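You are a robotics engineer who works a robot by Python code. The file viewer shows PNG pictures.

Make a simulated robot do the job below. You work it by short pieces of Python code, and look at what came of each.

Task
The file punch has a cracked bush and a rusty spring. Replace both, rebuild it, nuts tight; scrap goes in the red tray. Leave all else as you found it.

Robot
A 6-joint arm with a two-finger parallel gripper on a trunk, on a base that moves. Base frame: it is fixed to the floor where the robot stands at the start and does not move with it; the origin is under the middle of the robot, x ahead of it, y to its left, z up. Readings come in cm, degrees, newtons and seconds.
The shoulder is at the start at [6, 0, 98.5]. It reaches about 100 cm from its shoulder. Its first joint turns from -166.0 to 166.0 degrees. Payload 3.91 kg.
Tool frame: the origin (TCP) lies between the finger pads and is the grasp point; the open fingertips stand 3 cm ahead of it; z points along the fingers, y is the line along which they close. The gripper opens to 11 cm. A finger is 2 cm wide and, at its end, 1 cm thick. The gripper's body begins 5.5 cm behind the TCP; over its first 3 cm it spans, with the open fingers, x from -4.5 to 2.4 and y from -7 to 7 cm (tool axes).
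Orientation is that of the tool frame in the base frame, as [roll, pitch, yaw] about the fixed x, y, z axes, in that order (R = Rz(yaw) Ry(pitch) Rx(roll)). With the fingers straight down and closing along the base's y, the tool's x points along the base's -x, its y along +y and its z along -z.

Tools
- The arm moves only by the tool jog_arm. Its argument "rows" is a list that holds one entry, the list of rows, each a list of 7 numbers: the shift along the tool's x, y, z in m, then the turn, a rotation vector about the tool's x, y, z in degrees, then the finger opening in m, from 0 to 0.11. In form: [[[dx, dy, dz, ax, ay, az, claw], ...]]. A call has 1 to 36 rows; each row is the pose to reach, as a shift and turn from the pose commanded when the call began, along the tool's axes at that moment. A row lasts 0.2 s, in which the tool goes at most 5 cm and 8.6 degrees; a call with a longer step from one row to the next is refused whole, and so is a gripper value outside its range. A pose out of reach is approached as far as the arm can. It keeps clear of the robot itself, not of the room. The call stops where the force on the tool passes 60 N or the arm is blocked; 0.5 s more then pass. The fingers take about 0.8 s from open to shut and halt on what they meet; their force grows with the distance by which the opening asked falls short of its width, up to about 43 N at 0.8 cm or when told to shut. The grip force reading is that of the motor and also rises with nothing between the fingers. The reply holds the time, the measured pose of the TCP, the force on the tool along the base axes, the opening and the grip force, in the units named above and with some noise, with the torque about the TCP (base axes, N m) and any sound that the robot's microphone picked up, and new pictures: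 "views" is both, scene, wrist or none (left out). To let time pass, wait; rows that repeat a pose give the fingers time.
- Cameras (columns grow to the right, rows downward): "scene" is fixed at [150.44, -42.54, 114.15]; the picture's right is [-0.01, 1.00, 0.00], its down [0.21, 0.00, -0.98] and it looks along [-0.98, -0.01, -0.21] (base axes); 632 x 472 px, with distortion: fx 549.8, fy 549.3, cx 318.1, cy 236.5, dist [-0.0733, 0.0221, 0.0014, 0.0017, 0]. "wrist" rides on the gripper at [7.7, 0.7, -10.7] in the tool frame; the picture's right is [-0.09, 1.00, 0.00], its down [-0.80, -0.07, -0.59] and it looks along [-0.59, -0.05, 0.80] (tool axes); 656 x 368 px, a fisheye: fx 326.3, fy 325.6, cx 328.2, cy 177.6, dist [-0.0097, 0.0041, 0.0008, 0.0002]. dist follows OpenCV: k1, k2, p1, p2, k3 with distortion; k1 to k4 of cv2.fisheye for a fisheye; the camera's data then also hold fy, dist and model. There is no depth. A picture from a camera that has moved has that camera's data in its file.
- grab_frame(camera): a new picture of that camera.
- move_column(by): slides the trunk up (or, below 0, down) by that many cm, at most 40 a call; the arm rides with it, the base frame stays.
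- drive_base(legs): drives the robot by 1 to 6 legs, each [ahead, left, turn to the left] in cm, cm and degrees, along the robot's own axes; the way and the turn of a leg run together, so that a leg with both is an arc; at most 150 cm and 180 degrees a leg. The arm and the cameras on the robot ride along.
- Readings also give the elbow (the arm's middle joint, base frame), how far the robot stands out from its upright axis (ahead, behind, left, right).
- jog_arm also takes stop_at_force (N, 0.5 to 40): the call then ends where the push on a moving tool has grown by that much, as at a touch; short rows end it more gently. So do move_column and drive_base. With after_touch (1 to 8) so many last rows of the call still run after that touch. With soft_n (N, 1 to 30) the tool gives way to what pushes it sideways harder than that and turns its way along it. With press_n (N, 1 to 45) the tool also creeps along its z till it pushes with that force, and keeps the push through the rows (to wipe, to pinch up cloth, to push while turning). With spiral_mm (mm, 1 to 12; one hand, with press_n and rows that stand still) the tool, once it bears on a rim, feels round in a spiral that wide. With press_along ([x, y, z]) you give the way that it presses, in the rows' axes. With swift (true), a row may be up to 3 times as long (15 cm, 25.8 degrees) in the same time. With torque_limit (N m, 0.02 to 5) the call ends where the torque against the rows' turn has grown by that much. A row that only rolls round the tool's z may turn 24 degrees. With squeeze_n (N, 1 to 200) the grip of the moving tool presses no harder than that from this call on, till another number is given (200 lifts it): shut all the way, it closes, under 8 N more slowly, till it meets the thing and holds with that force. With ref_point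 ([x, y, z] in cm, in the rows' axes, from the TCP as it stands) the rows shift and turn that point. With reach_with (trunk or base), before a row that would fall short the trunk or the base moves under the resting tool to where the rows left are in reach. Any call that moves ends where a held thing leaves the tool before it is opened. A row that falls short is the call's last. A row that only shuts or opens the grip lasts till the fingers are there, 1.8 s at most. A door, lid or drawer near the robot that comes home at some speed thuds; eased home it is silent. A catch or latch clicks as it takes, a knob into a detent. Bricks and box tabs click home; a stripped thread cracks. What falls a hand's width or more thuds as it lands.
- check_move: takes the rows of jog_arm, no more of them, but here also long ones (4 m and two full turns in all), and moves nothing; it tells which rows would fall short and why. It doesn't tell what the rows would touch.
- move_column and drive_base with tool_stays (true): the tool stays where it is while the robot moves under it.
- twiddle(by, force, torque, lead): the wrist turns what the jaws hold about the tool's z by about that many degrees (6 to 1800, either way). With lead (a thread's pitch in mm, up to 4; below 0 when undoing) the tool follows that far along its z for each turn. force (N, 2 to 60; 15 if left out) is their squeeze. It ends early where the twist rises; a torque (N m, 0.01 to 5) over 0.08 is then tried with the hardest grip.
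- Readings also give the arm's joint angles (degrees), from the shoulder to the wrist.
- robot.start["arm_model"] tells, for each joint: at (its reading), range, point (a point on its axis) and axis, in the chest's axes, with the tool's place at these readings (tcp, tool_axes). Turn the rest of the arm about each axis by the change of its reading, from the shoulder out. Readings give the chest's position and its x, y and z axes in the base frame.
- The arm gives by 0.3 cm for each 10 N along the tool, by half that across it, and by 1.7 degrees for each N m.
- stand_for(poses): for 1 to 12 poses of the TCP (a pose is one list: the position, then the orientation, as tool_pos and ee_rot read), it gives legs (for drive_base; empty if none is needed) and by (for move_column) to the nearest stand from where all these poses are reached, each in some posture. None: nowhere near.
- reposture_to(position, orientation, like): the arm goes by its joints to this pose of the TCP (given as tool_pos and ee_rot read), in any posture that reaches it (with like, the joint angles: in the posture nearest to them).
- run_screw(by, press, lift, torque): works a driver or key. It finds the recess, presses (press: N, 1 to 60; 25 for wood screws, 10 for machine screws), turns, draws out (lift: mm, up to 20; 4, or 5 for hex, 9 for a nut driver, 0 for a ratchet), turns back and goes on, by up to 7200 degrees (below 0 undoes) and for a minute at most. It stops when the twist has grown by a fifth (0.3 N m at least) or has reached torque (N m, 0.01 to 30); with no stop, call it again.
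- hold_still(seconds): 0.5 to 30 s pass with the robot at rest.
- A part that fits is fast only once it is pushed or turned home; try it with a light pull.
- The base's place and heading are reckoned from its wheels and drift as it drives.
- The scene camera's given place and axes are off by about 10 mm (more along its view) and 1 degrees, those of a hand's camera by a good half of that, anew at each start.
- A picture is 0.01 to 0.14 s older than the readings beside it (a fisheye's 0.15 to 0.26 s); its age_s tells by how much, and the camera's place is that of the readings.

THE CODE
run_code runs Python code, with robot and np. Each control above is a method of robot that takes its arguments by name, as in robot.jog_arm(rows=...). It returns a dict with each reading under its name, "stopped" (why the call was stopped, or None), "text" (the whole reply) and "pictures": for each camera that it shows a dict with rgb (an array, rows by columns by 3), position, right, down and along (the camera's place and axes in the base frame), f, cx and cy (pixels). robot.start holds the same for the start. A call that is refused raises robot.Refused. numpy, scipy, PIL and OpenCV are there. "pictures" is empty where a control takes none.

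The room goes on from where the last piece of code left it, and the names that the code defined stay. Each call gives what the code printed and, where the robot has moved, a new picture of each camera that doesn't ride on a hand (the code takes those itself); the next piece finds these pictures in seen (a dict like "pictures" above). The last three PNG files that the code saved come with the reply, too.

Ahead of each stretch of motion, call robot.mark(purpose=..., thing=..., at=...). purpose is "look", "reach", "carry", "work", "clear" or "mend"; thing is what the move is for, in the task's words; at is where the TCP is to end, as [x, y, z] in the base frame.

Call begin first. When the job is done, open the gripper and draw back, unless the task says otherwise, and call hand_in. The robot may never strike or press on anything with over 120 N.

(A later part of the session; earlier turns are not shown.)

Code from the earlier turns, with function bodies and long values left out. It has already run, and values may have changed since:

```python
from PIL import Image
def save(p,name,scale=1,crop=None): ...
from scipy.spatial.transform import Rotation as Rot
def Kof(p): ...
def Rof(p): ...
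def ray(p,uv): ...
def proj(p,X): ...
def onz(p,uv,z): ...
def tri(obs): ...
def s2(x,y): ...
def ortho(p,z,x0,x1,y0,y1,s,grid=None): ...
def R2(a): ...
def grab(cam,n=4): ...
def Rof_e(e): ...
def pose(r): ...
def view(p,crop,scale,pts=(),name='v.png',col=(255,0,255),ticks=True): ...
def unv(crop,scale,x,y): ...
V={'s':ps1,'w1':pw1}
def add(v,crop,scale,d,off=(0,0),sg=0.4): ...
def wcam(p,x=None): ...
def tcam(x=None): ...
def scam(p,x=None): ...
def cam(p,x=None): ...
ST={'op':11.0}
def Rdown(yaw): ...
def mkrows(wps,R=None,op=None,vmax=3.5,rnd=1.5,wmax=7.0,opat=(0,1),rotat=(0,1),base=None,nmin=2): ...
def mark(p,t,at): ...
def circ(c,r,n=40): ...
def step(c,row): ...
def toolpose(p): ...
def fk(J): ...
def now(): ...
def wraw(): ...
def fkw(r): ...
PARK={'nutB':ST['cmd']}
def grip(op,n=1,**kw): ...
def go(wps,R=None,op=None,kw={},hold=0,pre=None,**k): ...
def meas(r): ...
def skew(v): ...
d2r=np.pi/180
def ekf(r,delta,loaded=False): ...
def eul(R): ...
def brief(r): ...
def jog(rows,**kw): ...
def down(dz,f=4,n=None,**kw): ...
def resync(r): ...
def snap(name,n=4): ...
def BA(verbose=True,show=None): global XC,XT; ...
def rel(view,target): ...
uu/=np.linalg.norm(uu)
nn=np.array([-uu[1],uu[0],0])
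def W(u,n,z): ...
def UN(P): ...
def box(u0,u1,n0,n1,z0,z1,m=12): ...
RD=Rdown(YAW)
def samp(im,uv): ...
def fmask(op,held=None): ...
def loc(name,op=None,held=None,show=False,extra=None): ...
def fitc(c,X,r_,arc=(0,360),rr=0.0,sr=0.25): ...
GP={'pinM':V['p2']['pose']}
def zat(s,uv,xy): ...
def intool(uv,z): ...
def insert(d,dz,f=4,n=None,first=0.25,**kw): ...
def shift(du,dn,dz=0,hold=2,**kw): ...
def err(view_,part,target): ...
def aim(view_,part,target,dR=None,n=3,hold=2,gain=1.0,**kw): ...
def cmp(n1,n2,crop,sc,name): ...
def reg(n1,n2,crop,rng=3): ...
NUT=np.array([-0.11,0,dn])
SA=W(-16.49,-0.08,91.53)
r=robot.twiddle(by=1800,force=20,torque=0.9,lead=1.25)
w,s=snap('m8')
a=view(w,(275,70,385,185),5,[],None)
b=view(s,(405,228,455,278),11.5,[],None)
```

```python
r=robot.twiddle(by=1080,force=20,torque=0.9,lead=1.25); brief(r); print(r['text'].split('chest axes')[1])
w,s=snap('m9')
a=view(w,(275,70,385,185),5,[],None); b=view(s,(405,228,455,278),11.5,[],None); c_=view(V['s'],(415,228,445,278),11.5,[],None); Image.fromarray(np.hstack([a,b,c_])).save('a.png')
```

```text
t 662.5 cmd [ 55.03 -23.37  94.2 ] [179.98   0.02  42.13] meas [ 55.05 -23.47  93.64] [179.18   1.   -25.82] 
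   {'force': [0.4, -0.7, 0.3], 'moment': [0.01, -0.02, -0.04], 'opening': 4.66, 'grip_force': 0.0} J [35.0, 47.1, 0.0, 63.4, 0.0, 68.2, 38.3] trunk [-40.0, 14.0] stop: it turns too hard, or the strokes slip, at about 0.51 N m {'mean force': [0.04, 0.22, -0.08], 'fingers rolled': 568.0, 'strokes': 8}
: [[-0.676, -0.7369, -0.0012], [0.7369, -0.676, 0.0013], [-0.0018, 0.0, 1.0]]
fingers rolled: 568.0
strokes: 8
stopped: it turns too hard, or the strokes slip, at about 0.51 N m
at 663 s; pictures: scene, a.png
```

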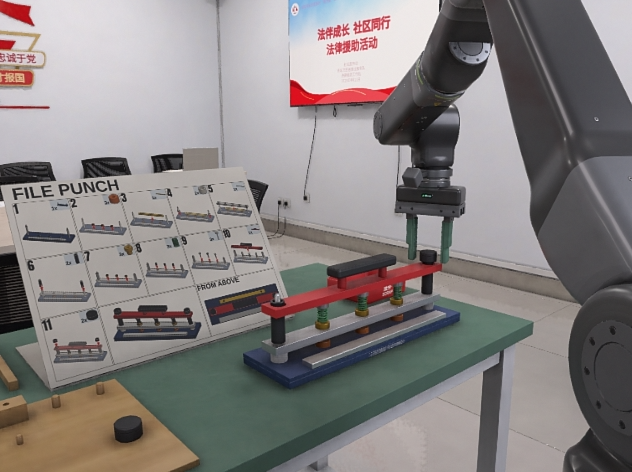

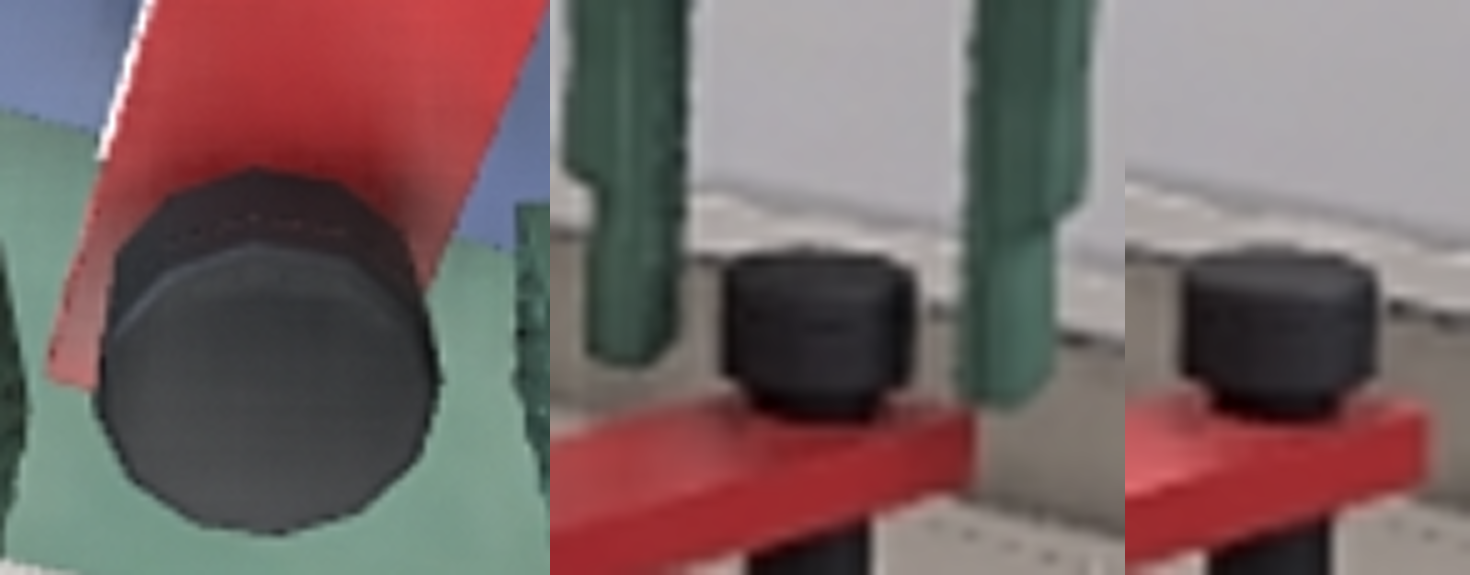

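```python
m=meas(r); P,R=ST['cmd']; a=Rot.from_matrix(R.T@m[1]).as_euler('ZYX')[0]; Rk=R@Rot.from_euler('z',a).as_matrix()
ST['cmd']=(m[0],Rot.from_matrix([Rk,m[1]]).mean().as_matrix()); ST['cov']=np.diag([0.1**2]*3+[(0.6*d2r)**2]*3); ST['op']=4.66
P=ST['cmd'][0]; PN=PARK['nutB'][0].copy()
mark('reach','near nut',PN)
go([P+[0,0,6],W(10,1,100.5),W(33,2.8,98),np.r_[PN[:2],94],np.r_[PN[:2],88.0]],RD,4.6,vmax=4.0,hold=3,rotat=(0.08,0.8),rnd=1.2)
w,s=snap('o1'); w=wcam(w); P,R=w['pose']
c,rr=fitc(w,np.r_[PN[:2],82.42],1.5,arc=(70,290),rr=0.03,sr=0.4); print(UN(c),rr,R.T@(c-P))
view(w,(280,50,380,150),5,list(proj(w,circ(c,rr,20))),'a.png')
```

```text
t 669.0 cmd [ 94.61 -63.47  87.45] [-179.54    0.62   41.83] meas [ 94.61 -63.45  87.44] [-179.55    0.68   41.73] 
   {'force': [0.2, 0.1, 0.5], 'moment': [-0.04, -0.05, -0.02], 'opening': 4.66, 'grip_force': 0.1} J [-25.8, 42.0, 0.0, 85.6, -0.9, 52.0, 32.1] trunk [-40.0, 14.0] stop: None {'mean force': [-0.03, 0.12, -0.06]}
[39.7836  3.137  82.42  ] 1.515 [0.5979 0.067  5.0202]
at 669 s; pictures: scene, a.png
```

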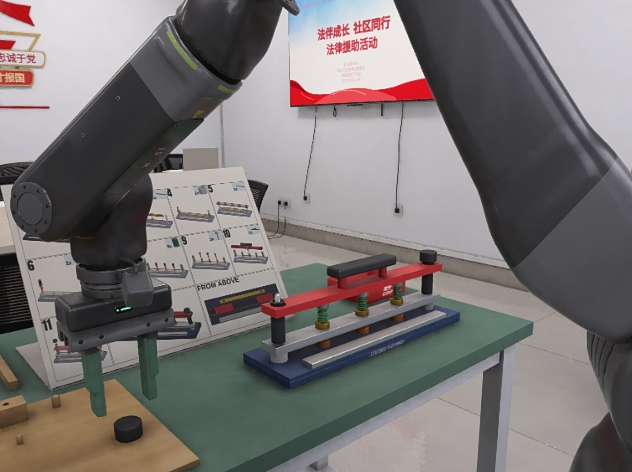

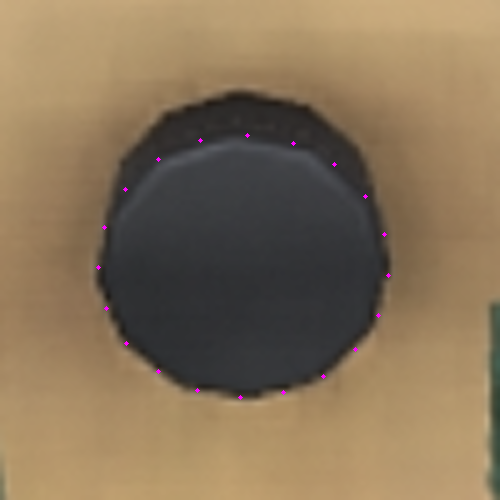

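```python
go([rel('o1',np.r_[(c-0.07*nn)[:2],83.95])],RD,4.2,vmax=1.5)
grip(0,1,squeeze_n=25)
w,s=snap('o2'); GP['nut']=V['o2']['pose']
SB=W(16.46,-0.08,91.53)
mark('carry','near nut',np.r_[SB[:2],94.2])
P=ST['cmd'][0]
go([P+[0,0,9],W(29,1.5,99.5),np.r_[SB[:2],99.3],np.r_[SB[:2],95.6]],RD,0,vmax=3.0,hold=3,rnd=1.2)
w,s=snap('o3'); loc('o3',held=(1.6,1.4,3.3)); w=wcam(w); P,R=w['pose']
dn=GP['nut'][0][2]-80.78
c,rr=fitc(w,P+R@[0,0,dn-1.65],1.5,arc=(110,250),sr=0.3); NUT=np.r_[(R.T@(c-P))[:2]+[0.065,0],dn]; print(NUT); e=err('o3',NUT,SB)
a=view(w,(275,70,385,185),5,list(proj(w,circ(c,rr,20))),None); s=scam(s); b=view(s,(253,260,303,310),11.5,[proj(s,SB)],None); Image.fromarray(np.hstack([a,b])).save('a.png')
```

```text
t 670.0 cmd [ 94.97 -63.16  83.98] [-179.9     0.03   42.14] meas [ 94.97 -63.15  84.01] [-179.72    0.07   42.21] 
   {'force': [0.2, -0.5, 1.5], 'moment': [0.0, -0.02, 0.03], 'opening': 4.26, 'grip_force': 0.0} J [-25.9, 45.2, 0.0, 87.0, -0.3, 47.8, 31.3] trunk [-40.0, 14.0] stop: None {}
t 671.2 cmd [ 94.94 -63.17  84.  ] [-179.83    0.02   42.17] meas [ 94.87 -63.19  84.06] [-179.63   -0.01   42.26] 
   {'force': [0.8, -0.5, 0.3], 'moment': [0.04, 0.01, -0.03], 'opening': 3.02, 'grip_force': 23.7} J [-25.9, 45.2, 0.0, 86.8, -0.4, 48.1, 31.3] trunk [-40.0, 14.0] stop: None {'mean force': [-0.43, -0.16, -0.02]}
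t 675.5 cmd [ 76.93 -47.99  95.57] [179.99  -0.06  42.14] meas [ 76.89 -47.99  95.56] [179.98  -0.2   42.27] 
   {'force': [0.4, 0.8, -0.6], 'moment': [-0.02, 0.0, -0.02], 'opening': 3.02, 'grip_force': 22.9} J [1.1, 33.6, 0.0, 83.7, 0.1, 62.8, 4.1] trunk [-40.0, 14.0] stop: None {'mean force': [-0.03, -0.02, -0.23]}
o3 loc [16.36 -0.18 95.52] [179.93  -0.13  42.3 ] d [-0.04  0.03 -0.04 -0.04 -0.03  0.1 ] n 166 med 0.11
[ 0.145  -0.0047  3.2525]
err u,n,z 0.1 -0.05 -0.74
at 676 s; pictures: scene, a.png
```

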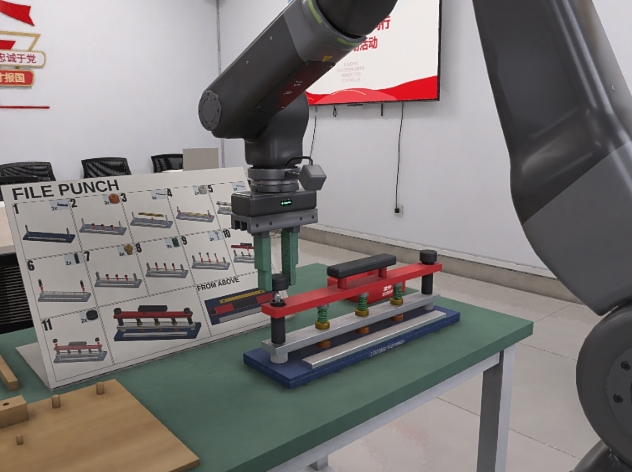

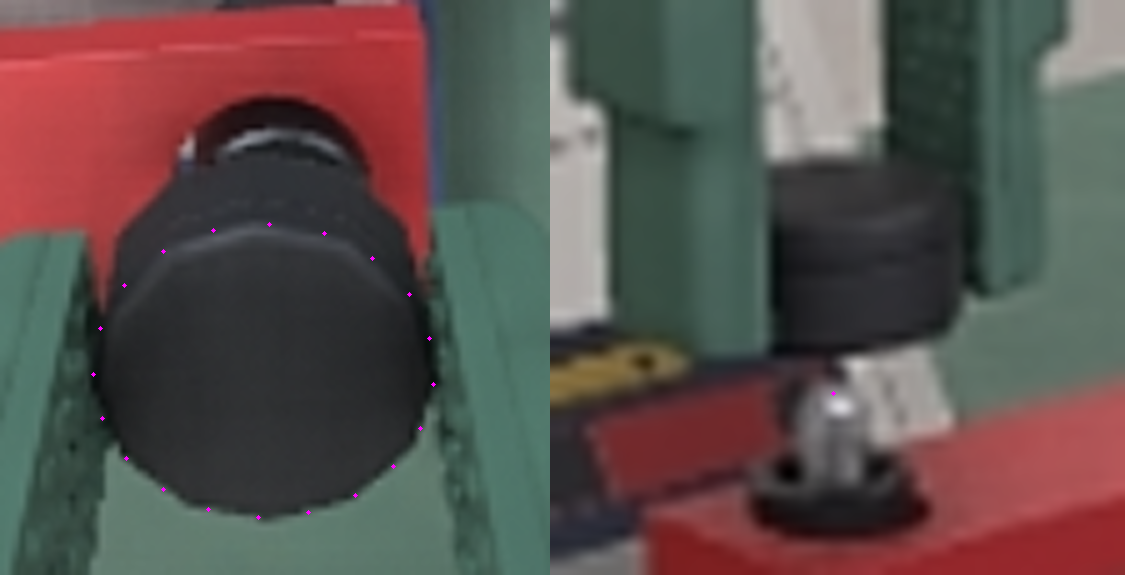

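```python
SB=W(16.47,-0.11,91.53)
shift(0.0,-0.08,-0.45,hold=3)
w,s=snap('o4'); loc('o4',held=(1.6,1.4,3.3)); e=err('o4',NUT,SB)
a=view(w,(275,70,385,185),5,[],None); s=scam(s); b=view(s,(253,260,303,310),11.5,[proj(s,SB)],None); Image.fromarray(np.hstack([a,b])).save('a.png')
```

```text
t 676.4 cmd [ 76.86 -47.99  95.13] [179.98  -0.09  42.15] meas [ 76.85 -47.9   95.13] [179.94  -0.23  42.25] 
   {'force': [0.8, 0.7, 0.4], 'moment': [-0.01, 0.04, 0.0], 'opening': 3.02, 'grip_force': 22.9} J [1.2, 34.0, 0.0, 84.0, 0.1, 62.2, 4.0] trunk [-40.0, 14.0] stop: None {'mean force': [-0.38, 0.08, -0.81]}
o4 loc [16.33 -0.18 95.04] [179.91  -0.15  42.32] d [-0.01  0.01 -0.09 -0.04 -0.03  0.12] n 170 med 0.11
err u,n,z 0.14 -0.08 -0.26
at 676 s; pictures: scene, a.png
```

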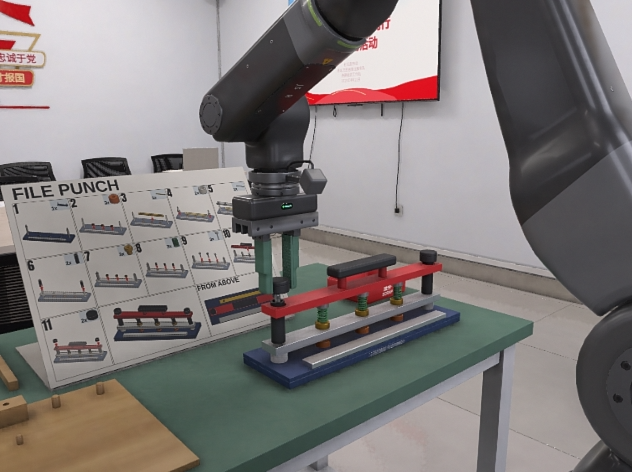

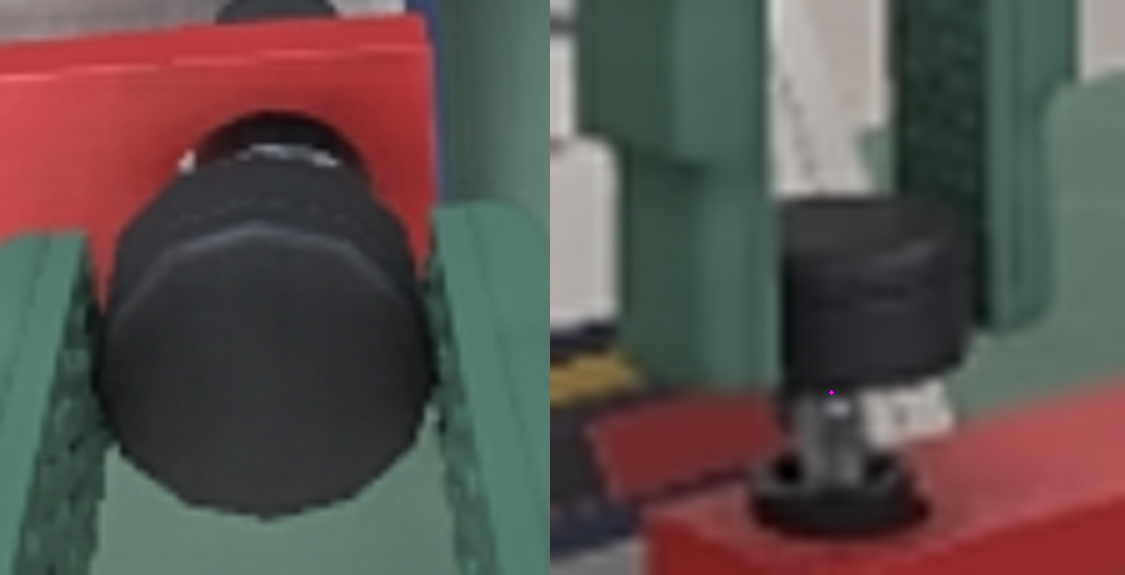

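```python
r=insert(0.11*uu-0.05*nn,1.4,f=6,n=10,first=0.03)
zb=meas(r)[0][2]-dn; print('nut bottom',zb)
if zb>91.2:
    r=jog([[0,0,0,0,0,0,0]]*3,press_n=7,spiral_mm=2,squeeze_n=35); print('nut bottom',meas(r)[0][2]-dn)
w,s=snap('o5'); loc('o5',held=(1.6,1.4,3.3)); e=err('o5',NUT,SB)
a=view(w,(275,70,385,185),5,[],None); s=scam(s); b=view(s,(253,260,303,310),11.5,[],None); Image.fromarray(np.hstack([a,b])).save('a.png')
```

```text
t 678.7 cmd [ 76.91 -48.07  94.37] [-179.98   -0.13   42.16] meas [ 76.97 -47.99  94.37] [-179.72   -0.38   42.27] 
   {'force': [-1.8, 3.2, -0.3], 'moment': [0.02, -0.01, -0.03], 'opening': 3.02, 'grip_force': 22.7} J [0.9, 34.7, 0.0, 84.5, -0.3, 61.2, 4.5] trunk [-40.0, 14.0] stop: stopped in row 9: the force on the tool changed by as much as was asked; the commanded pose now lies on the row's line, as far along as the tool got {}
nut bottom 91.11437388651109
o5 loc [16.46 -0.19 94.29] [-179.87   -0.3    42.29] d [-0.01 -0.   -0.08  0.01 -0.04  0.07] n 166 med 0.13
err u,n,z 0.02 -0.09 0.49
at 679 s; pictures: scene, a.png
```

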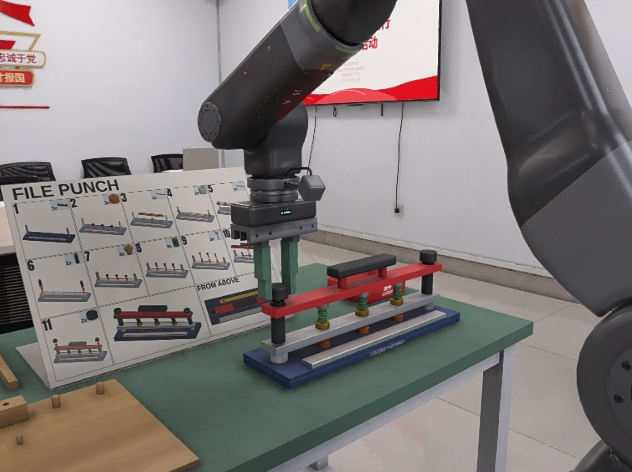

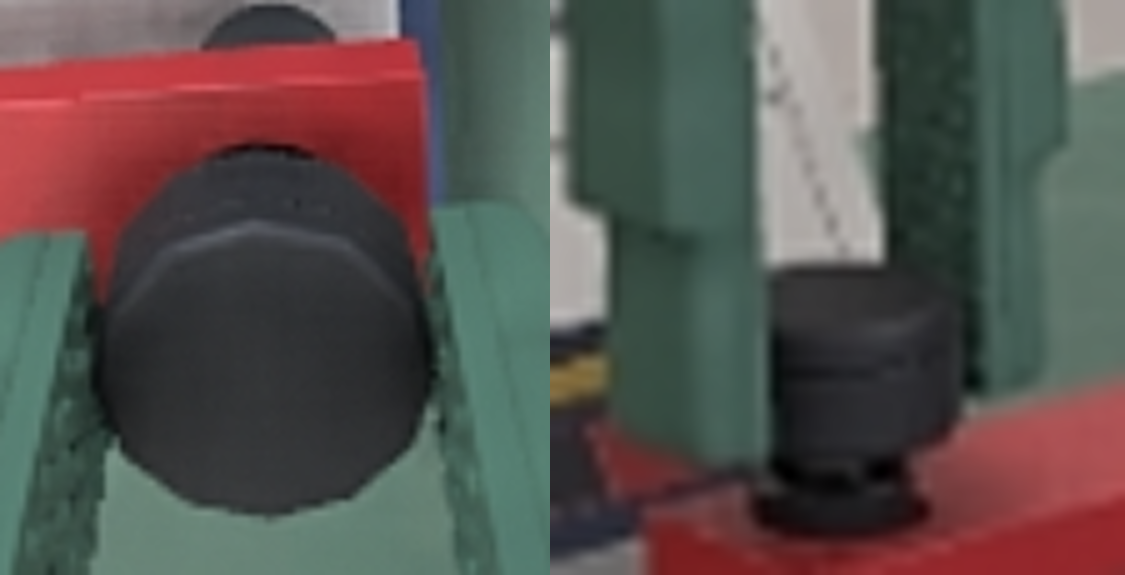

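```python
mark('work','near nut',np.r_[SB[:2],93.8])
r=robot.twiddle(by=1800,force=20,torque=0.9,lead=1.25); brief(r)
w,s=snap('o6')
a=view(w,(275,70,385,185),5,[],None); b=view(s,(253,265,303,315),11.5,[],None); c_=view(V['s'],(262,265,295,315),11.5,[],None); Image.fromarray(np.hstack([a,b,c_])).save('a.png')
```

```text
t 739.5 cmd [ 76.91 -48.07  94.37] [-179.98   -0.13   42.16] meas [ 77.01 -48.03  94.  ] [179.67   0.25 -98.32] 
   {'force': [-0.1, 0.5, 0.2], 'moment': [-0.02, 0.02, -0.01], 'opening': 4.74, 'grip_force': 0.0} J [0.8, 34.7, 0.0, 85.1, -0.5, 60.1, 145.3] trunk [-40.0, 14.0] stop: None {'mean force': [0.45, 0.14, 0.11], 'fingers rolled': 1040.0, 'strokes': 7}
at 740 s; pictures: scene, a.png
```

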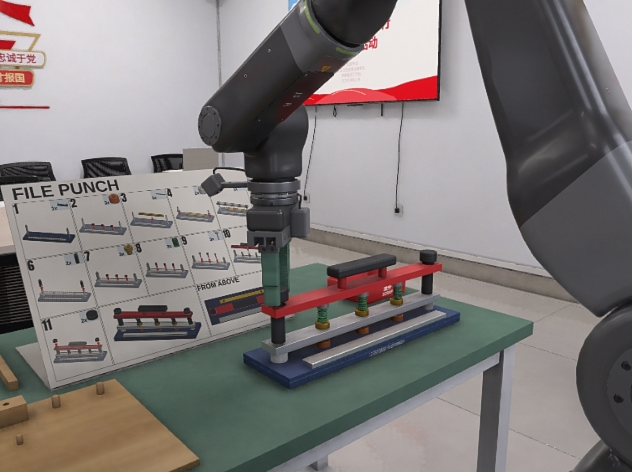

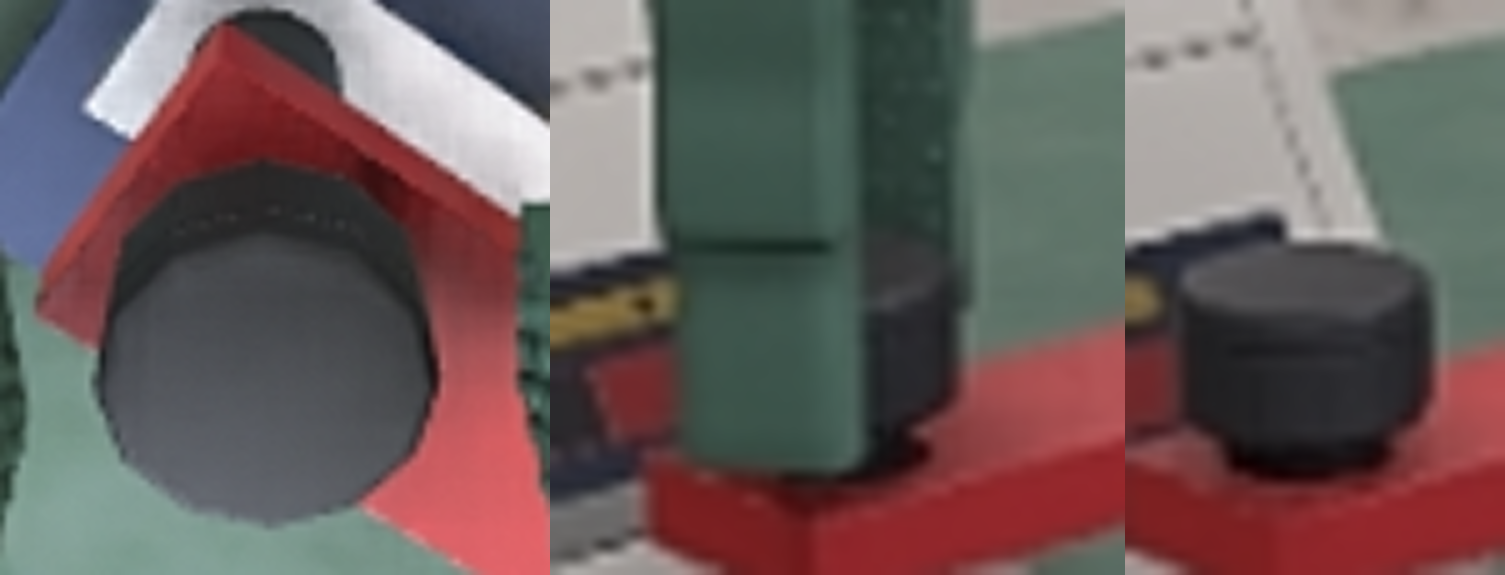

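```python
r=robot.twiddle(by=1080,force=20,torque=0.9,lead=1.25); brief(r)
w,s=snap('o7')
a=view(w,(275,70,385,185),5,[],None); b=view(s,(253,265,303,315),11.5,[],None); c_=view(V['s'],(262,265,295,315),11.5,[],None); Image.fromarray(np.hstack([a,b,c_])).save('a.png')
```

```text
t 785.1 cmd [ 76.91 -48.07  94.37] [-179.98   -0.13   42.16] meas [ 77.11 -48.06  93.86] [-179.97    0.24    2.93] 
   {'force': [-0.6, 0.5, -0.6], 'moment': [0.0, 0.04, -0.04], 'opening': 4.63, 'grip_force': 0.1} J [0.8, 34.7, 0.0, 85.4, -0.2, 59.7, 43.8] trunk [-40.0, 14.0] stop: it turns too hard, or the strokes slip, at about 0.50 N m {'mean force': [0.31, -0.27, -0.26], 'fingers rolled': 424.0, 'strokes': 5}
at 785 s; pictures: scene, a.png
```

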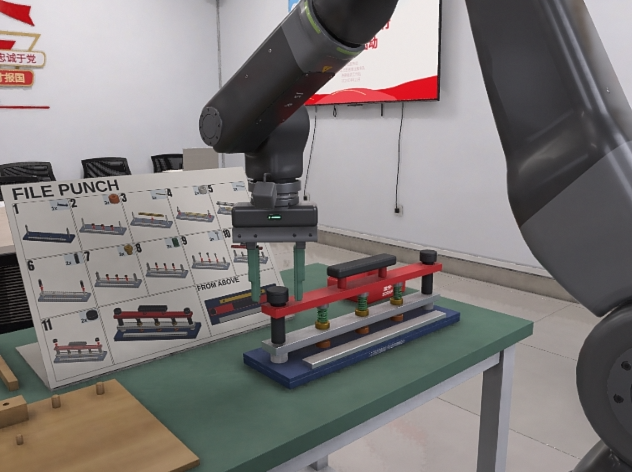

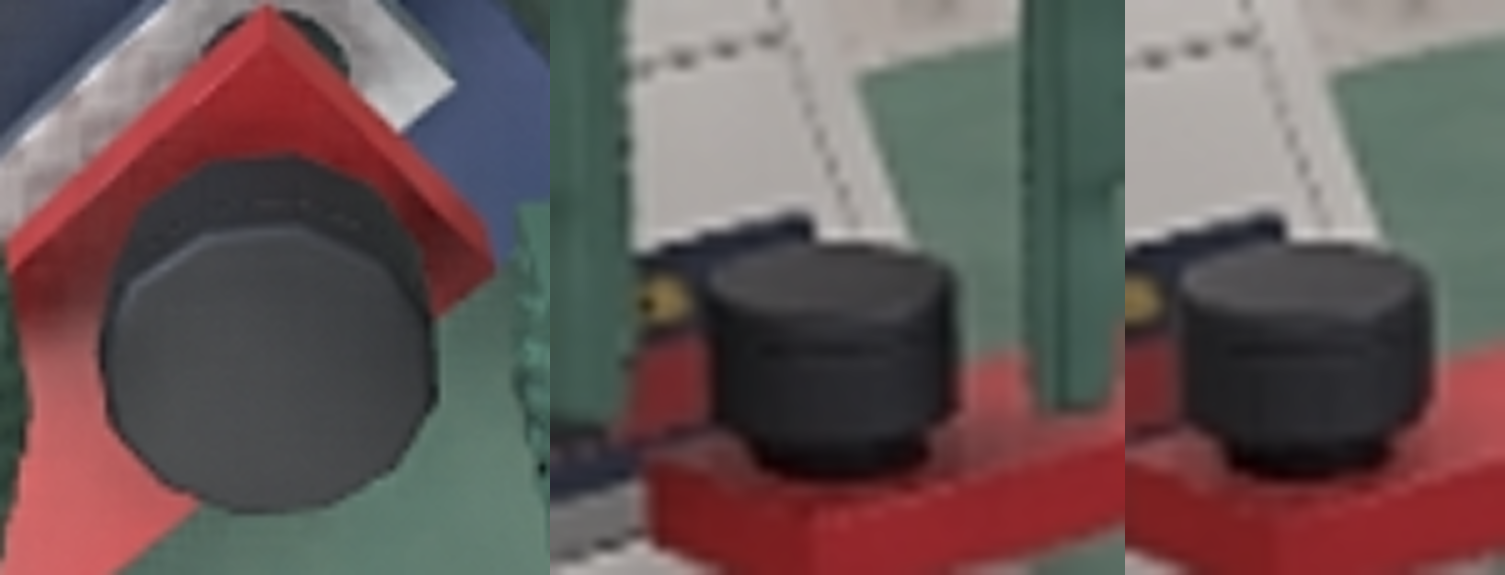

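```python
m=meas(r); P,R=ST['cmd']; a=Rot.from_matrix(R.T@m[1]).as_euler('ZYX')[0]
ST['cmd']=(m[0],R@Rot.from_euler('z',a).as_matrix()); ST['cov']=np.diag([0.1**2]*3+[(0.6*d2r)**2]*3); ST['op']=4.63
P=ST['cmd'][0]; T=np.array([84.6,-31.4,110.0])
mark('clear','file punch',T)
go([P+[0,0,8],T],Rdown(47.5),11,vmax=3.6,hold=2,rotat=(0.2,1),opat=(0.25,0.9),rnd=2)
w,s=snap('end',6)
a=view(V['s'],(235,245,470,395),5,[],None); b=view(s,(235,245,470,395),5,[],None); Image.fromarray(np.vstack([a,b])).save('a.png')
Image.fromarray(np.vstack([view(V['w1'],(0,0,656,260),2,[],None),view(w,(0,0,656,260),2,[],None)])).save('b.png')
for n_,cr in (('base',(243,350,300,388)),('nutB',(264,284,292,308)),('nutA',(418,247,439,266)),('handle',(324,252,398,282)),('tray',(328,272,345,290)),('card',(0,180,60,260)),('board',(150,415,200,470))): print(n_,reg('s','send',cr))
```

```text
t 788.5 cmd [ 84.76 -31.38 109.84] [-179.68    0.35   47.29] meas [ 84.75 -31.37 109.81] [-179.62    0.33   47.26] 
   {'force': [0.1, 0.2, 0.3], 'moment': [-0.01, 0.03, -0.02], 'opening': 10.98, 'grip_force': 0.2} J [11.0, 5.1, 0.0, 95.5, -0.3, 79.0, -10.7] trunk [-40.0, 14.0] stop: None {'mean force': [0.19, -0.02, 0.23]}
base [-0.08 -0.04  1.  ]
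nutB [-0.05  0.08  1.01]
nutA [-0.02  0.04  1.  ]
handle [0.57 0.1  1.01]
tray [0.61 0.11 1.03]
card [0.01 0.   1.  ]
board [0.48 0.27 1.  ]
at 789 s; pictures: scene, a.png, b.png
```

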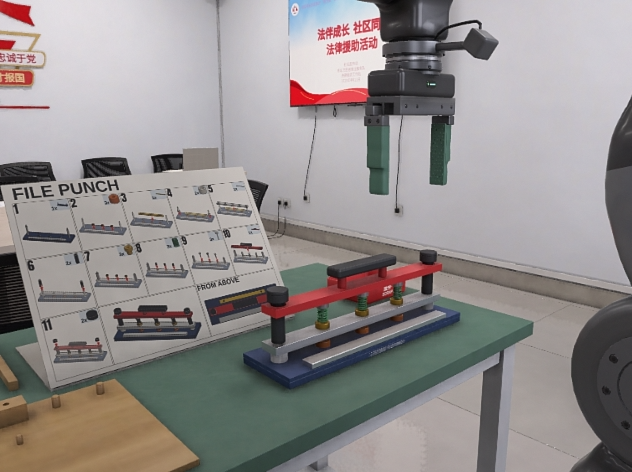

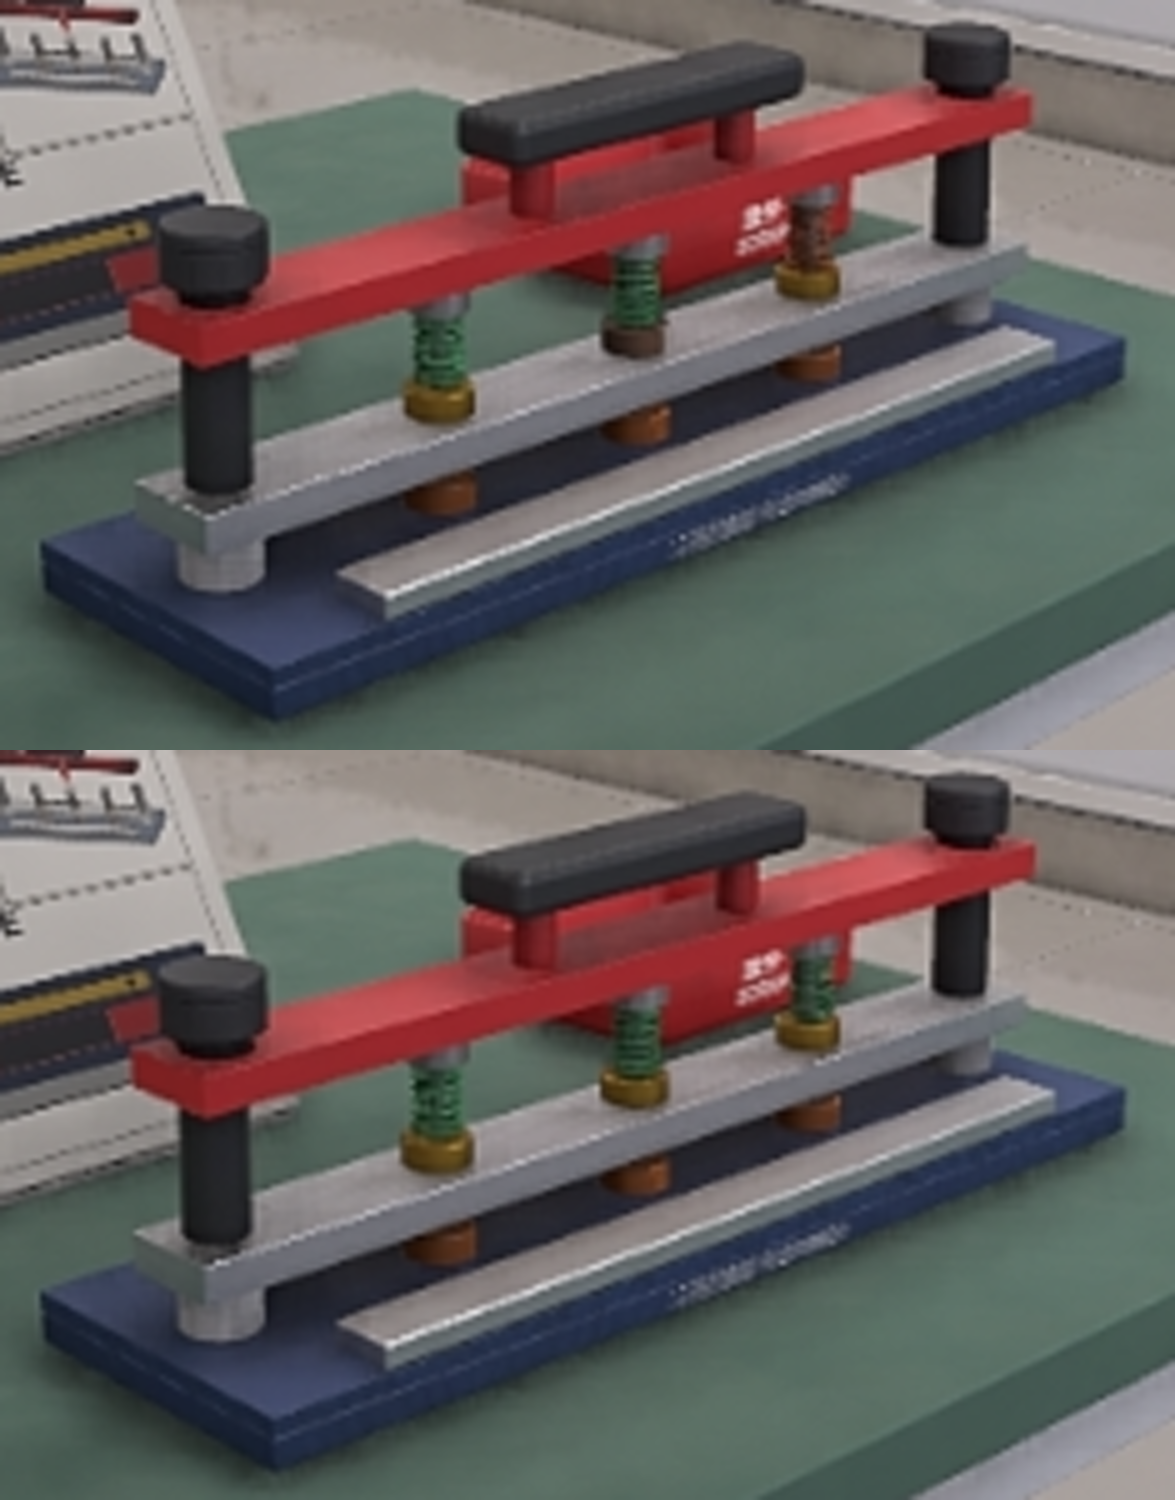

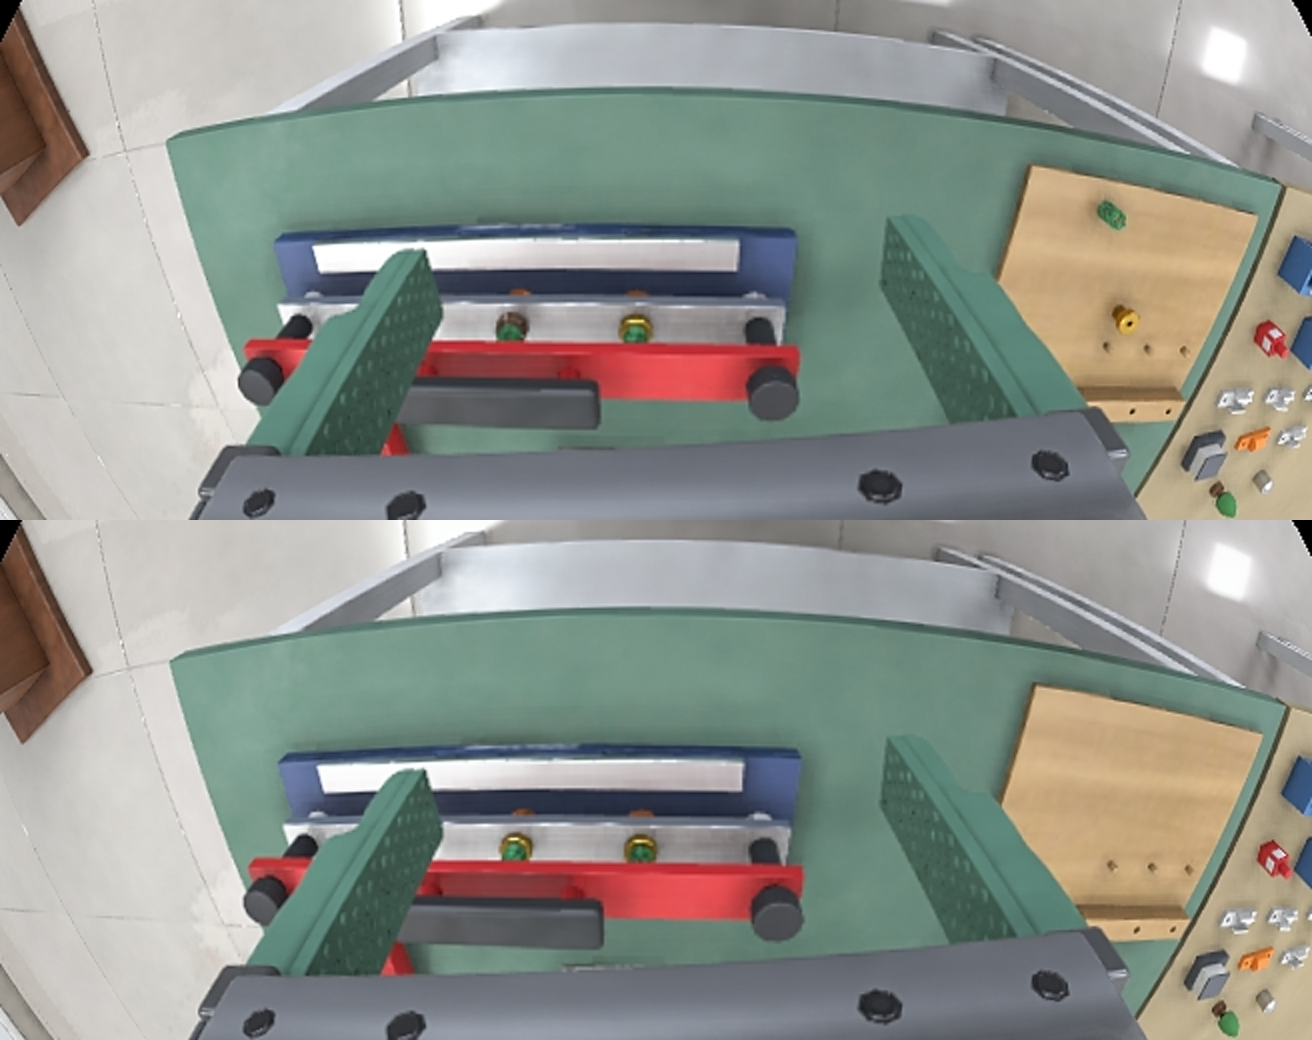

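Request:
hand_in()

```text
Handed in.
```

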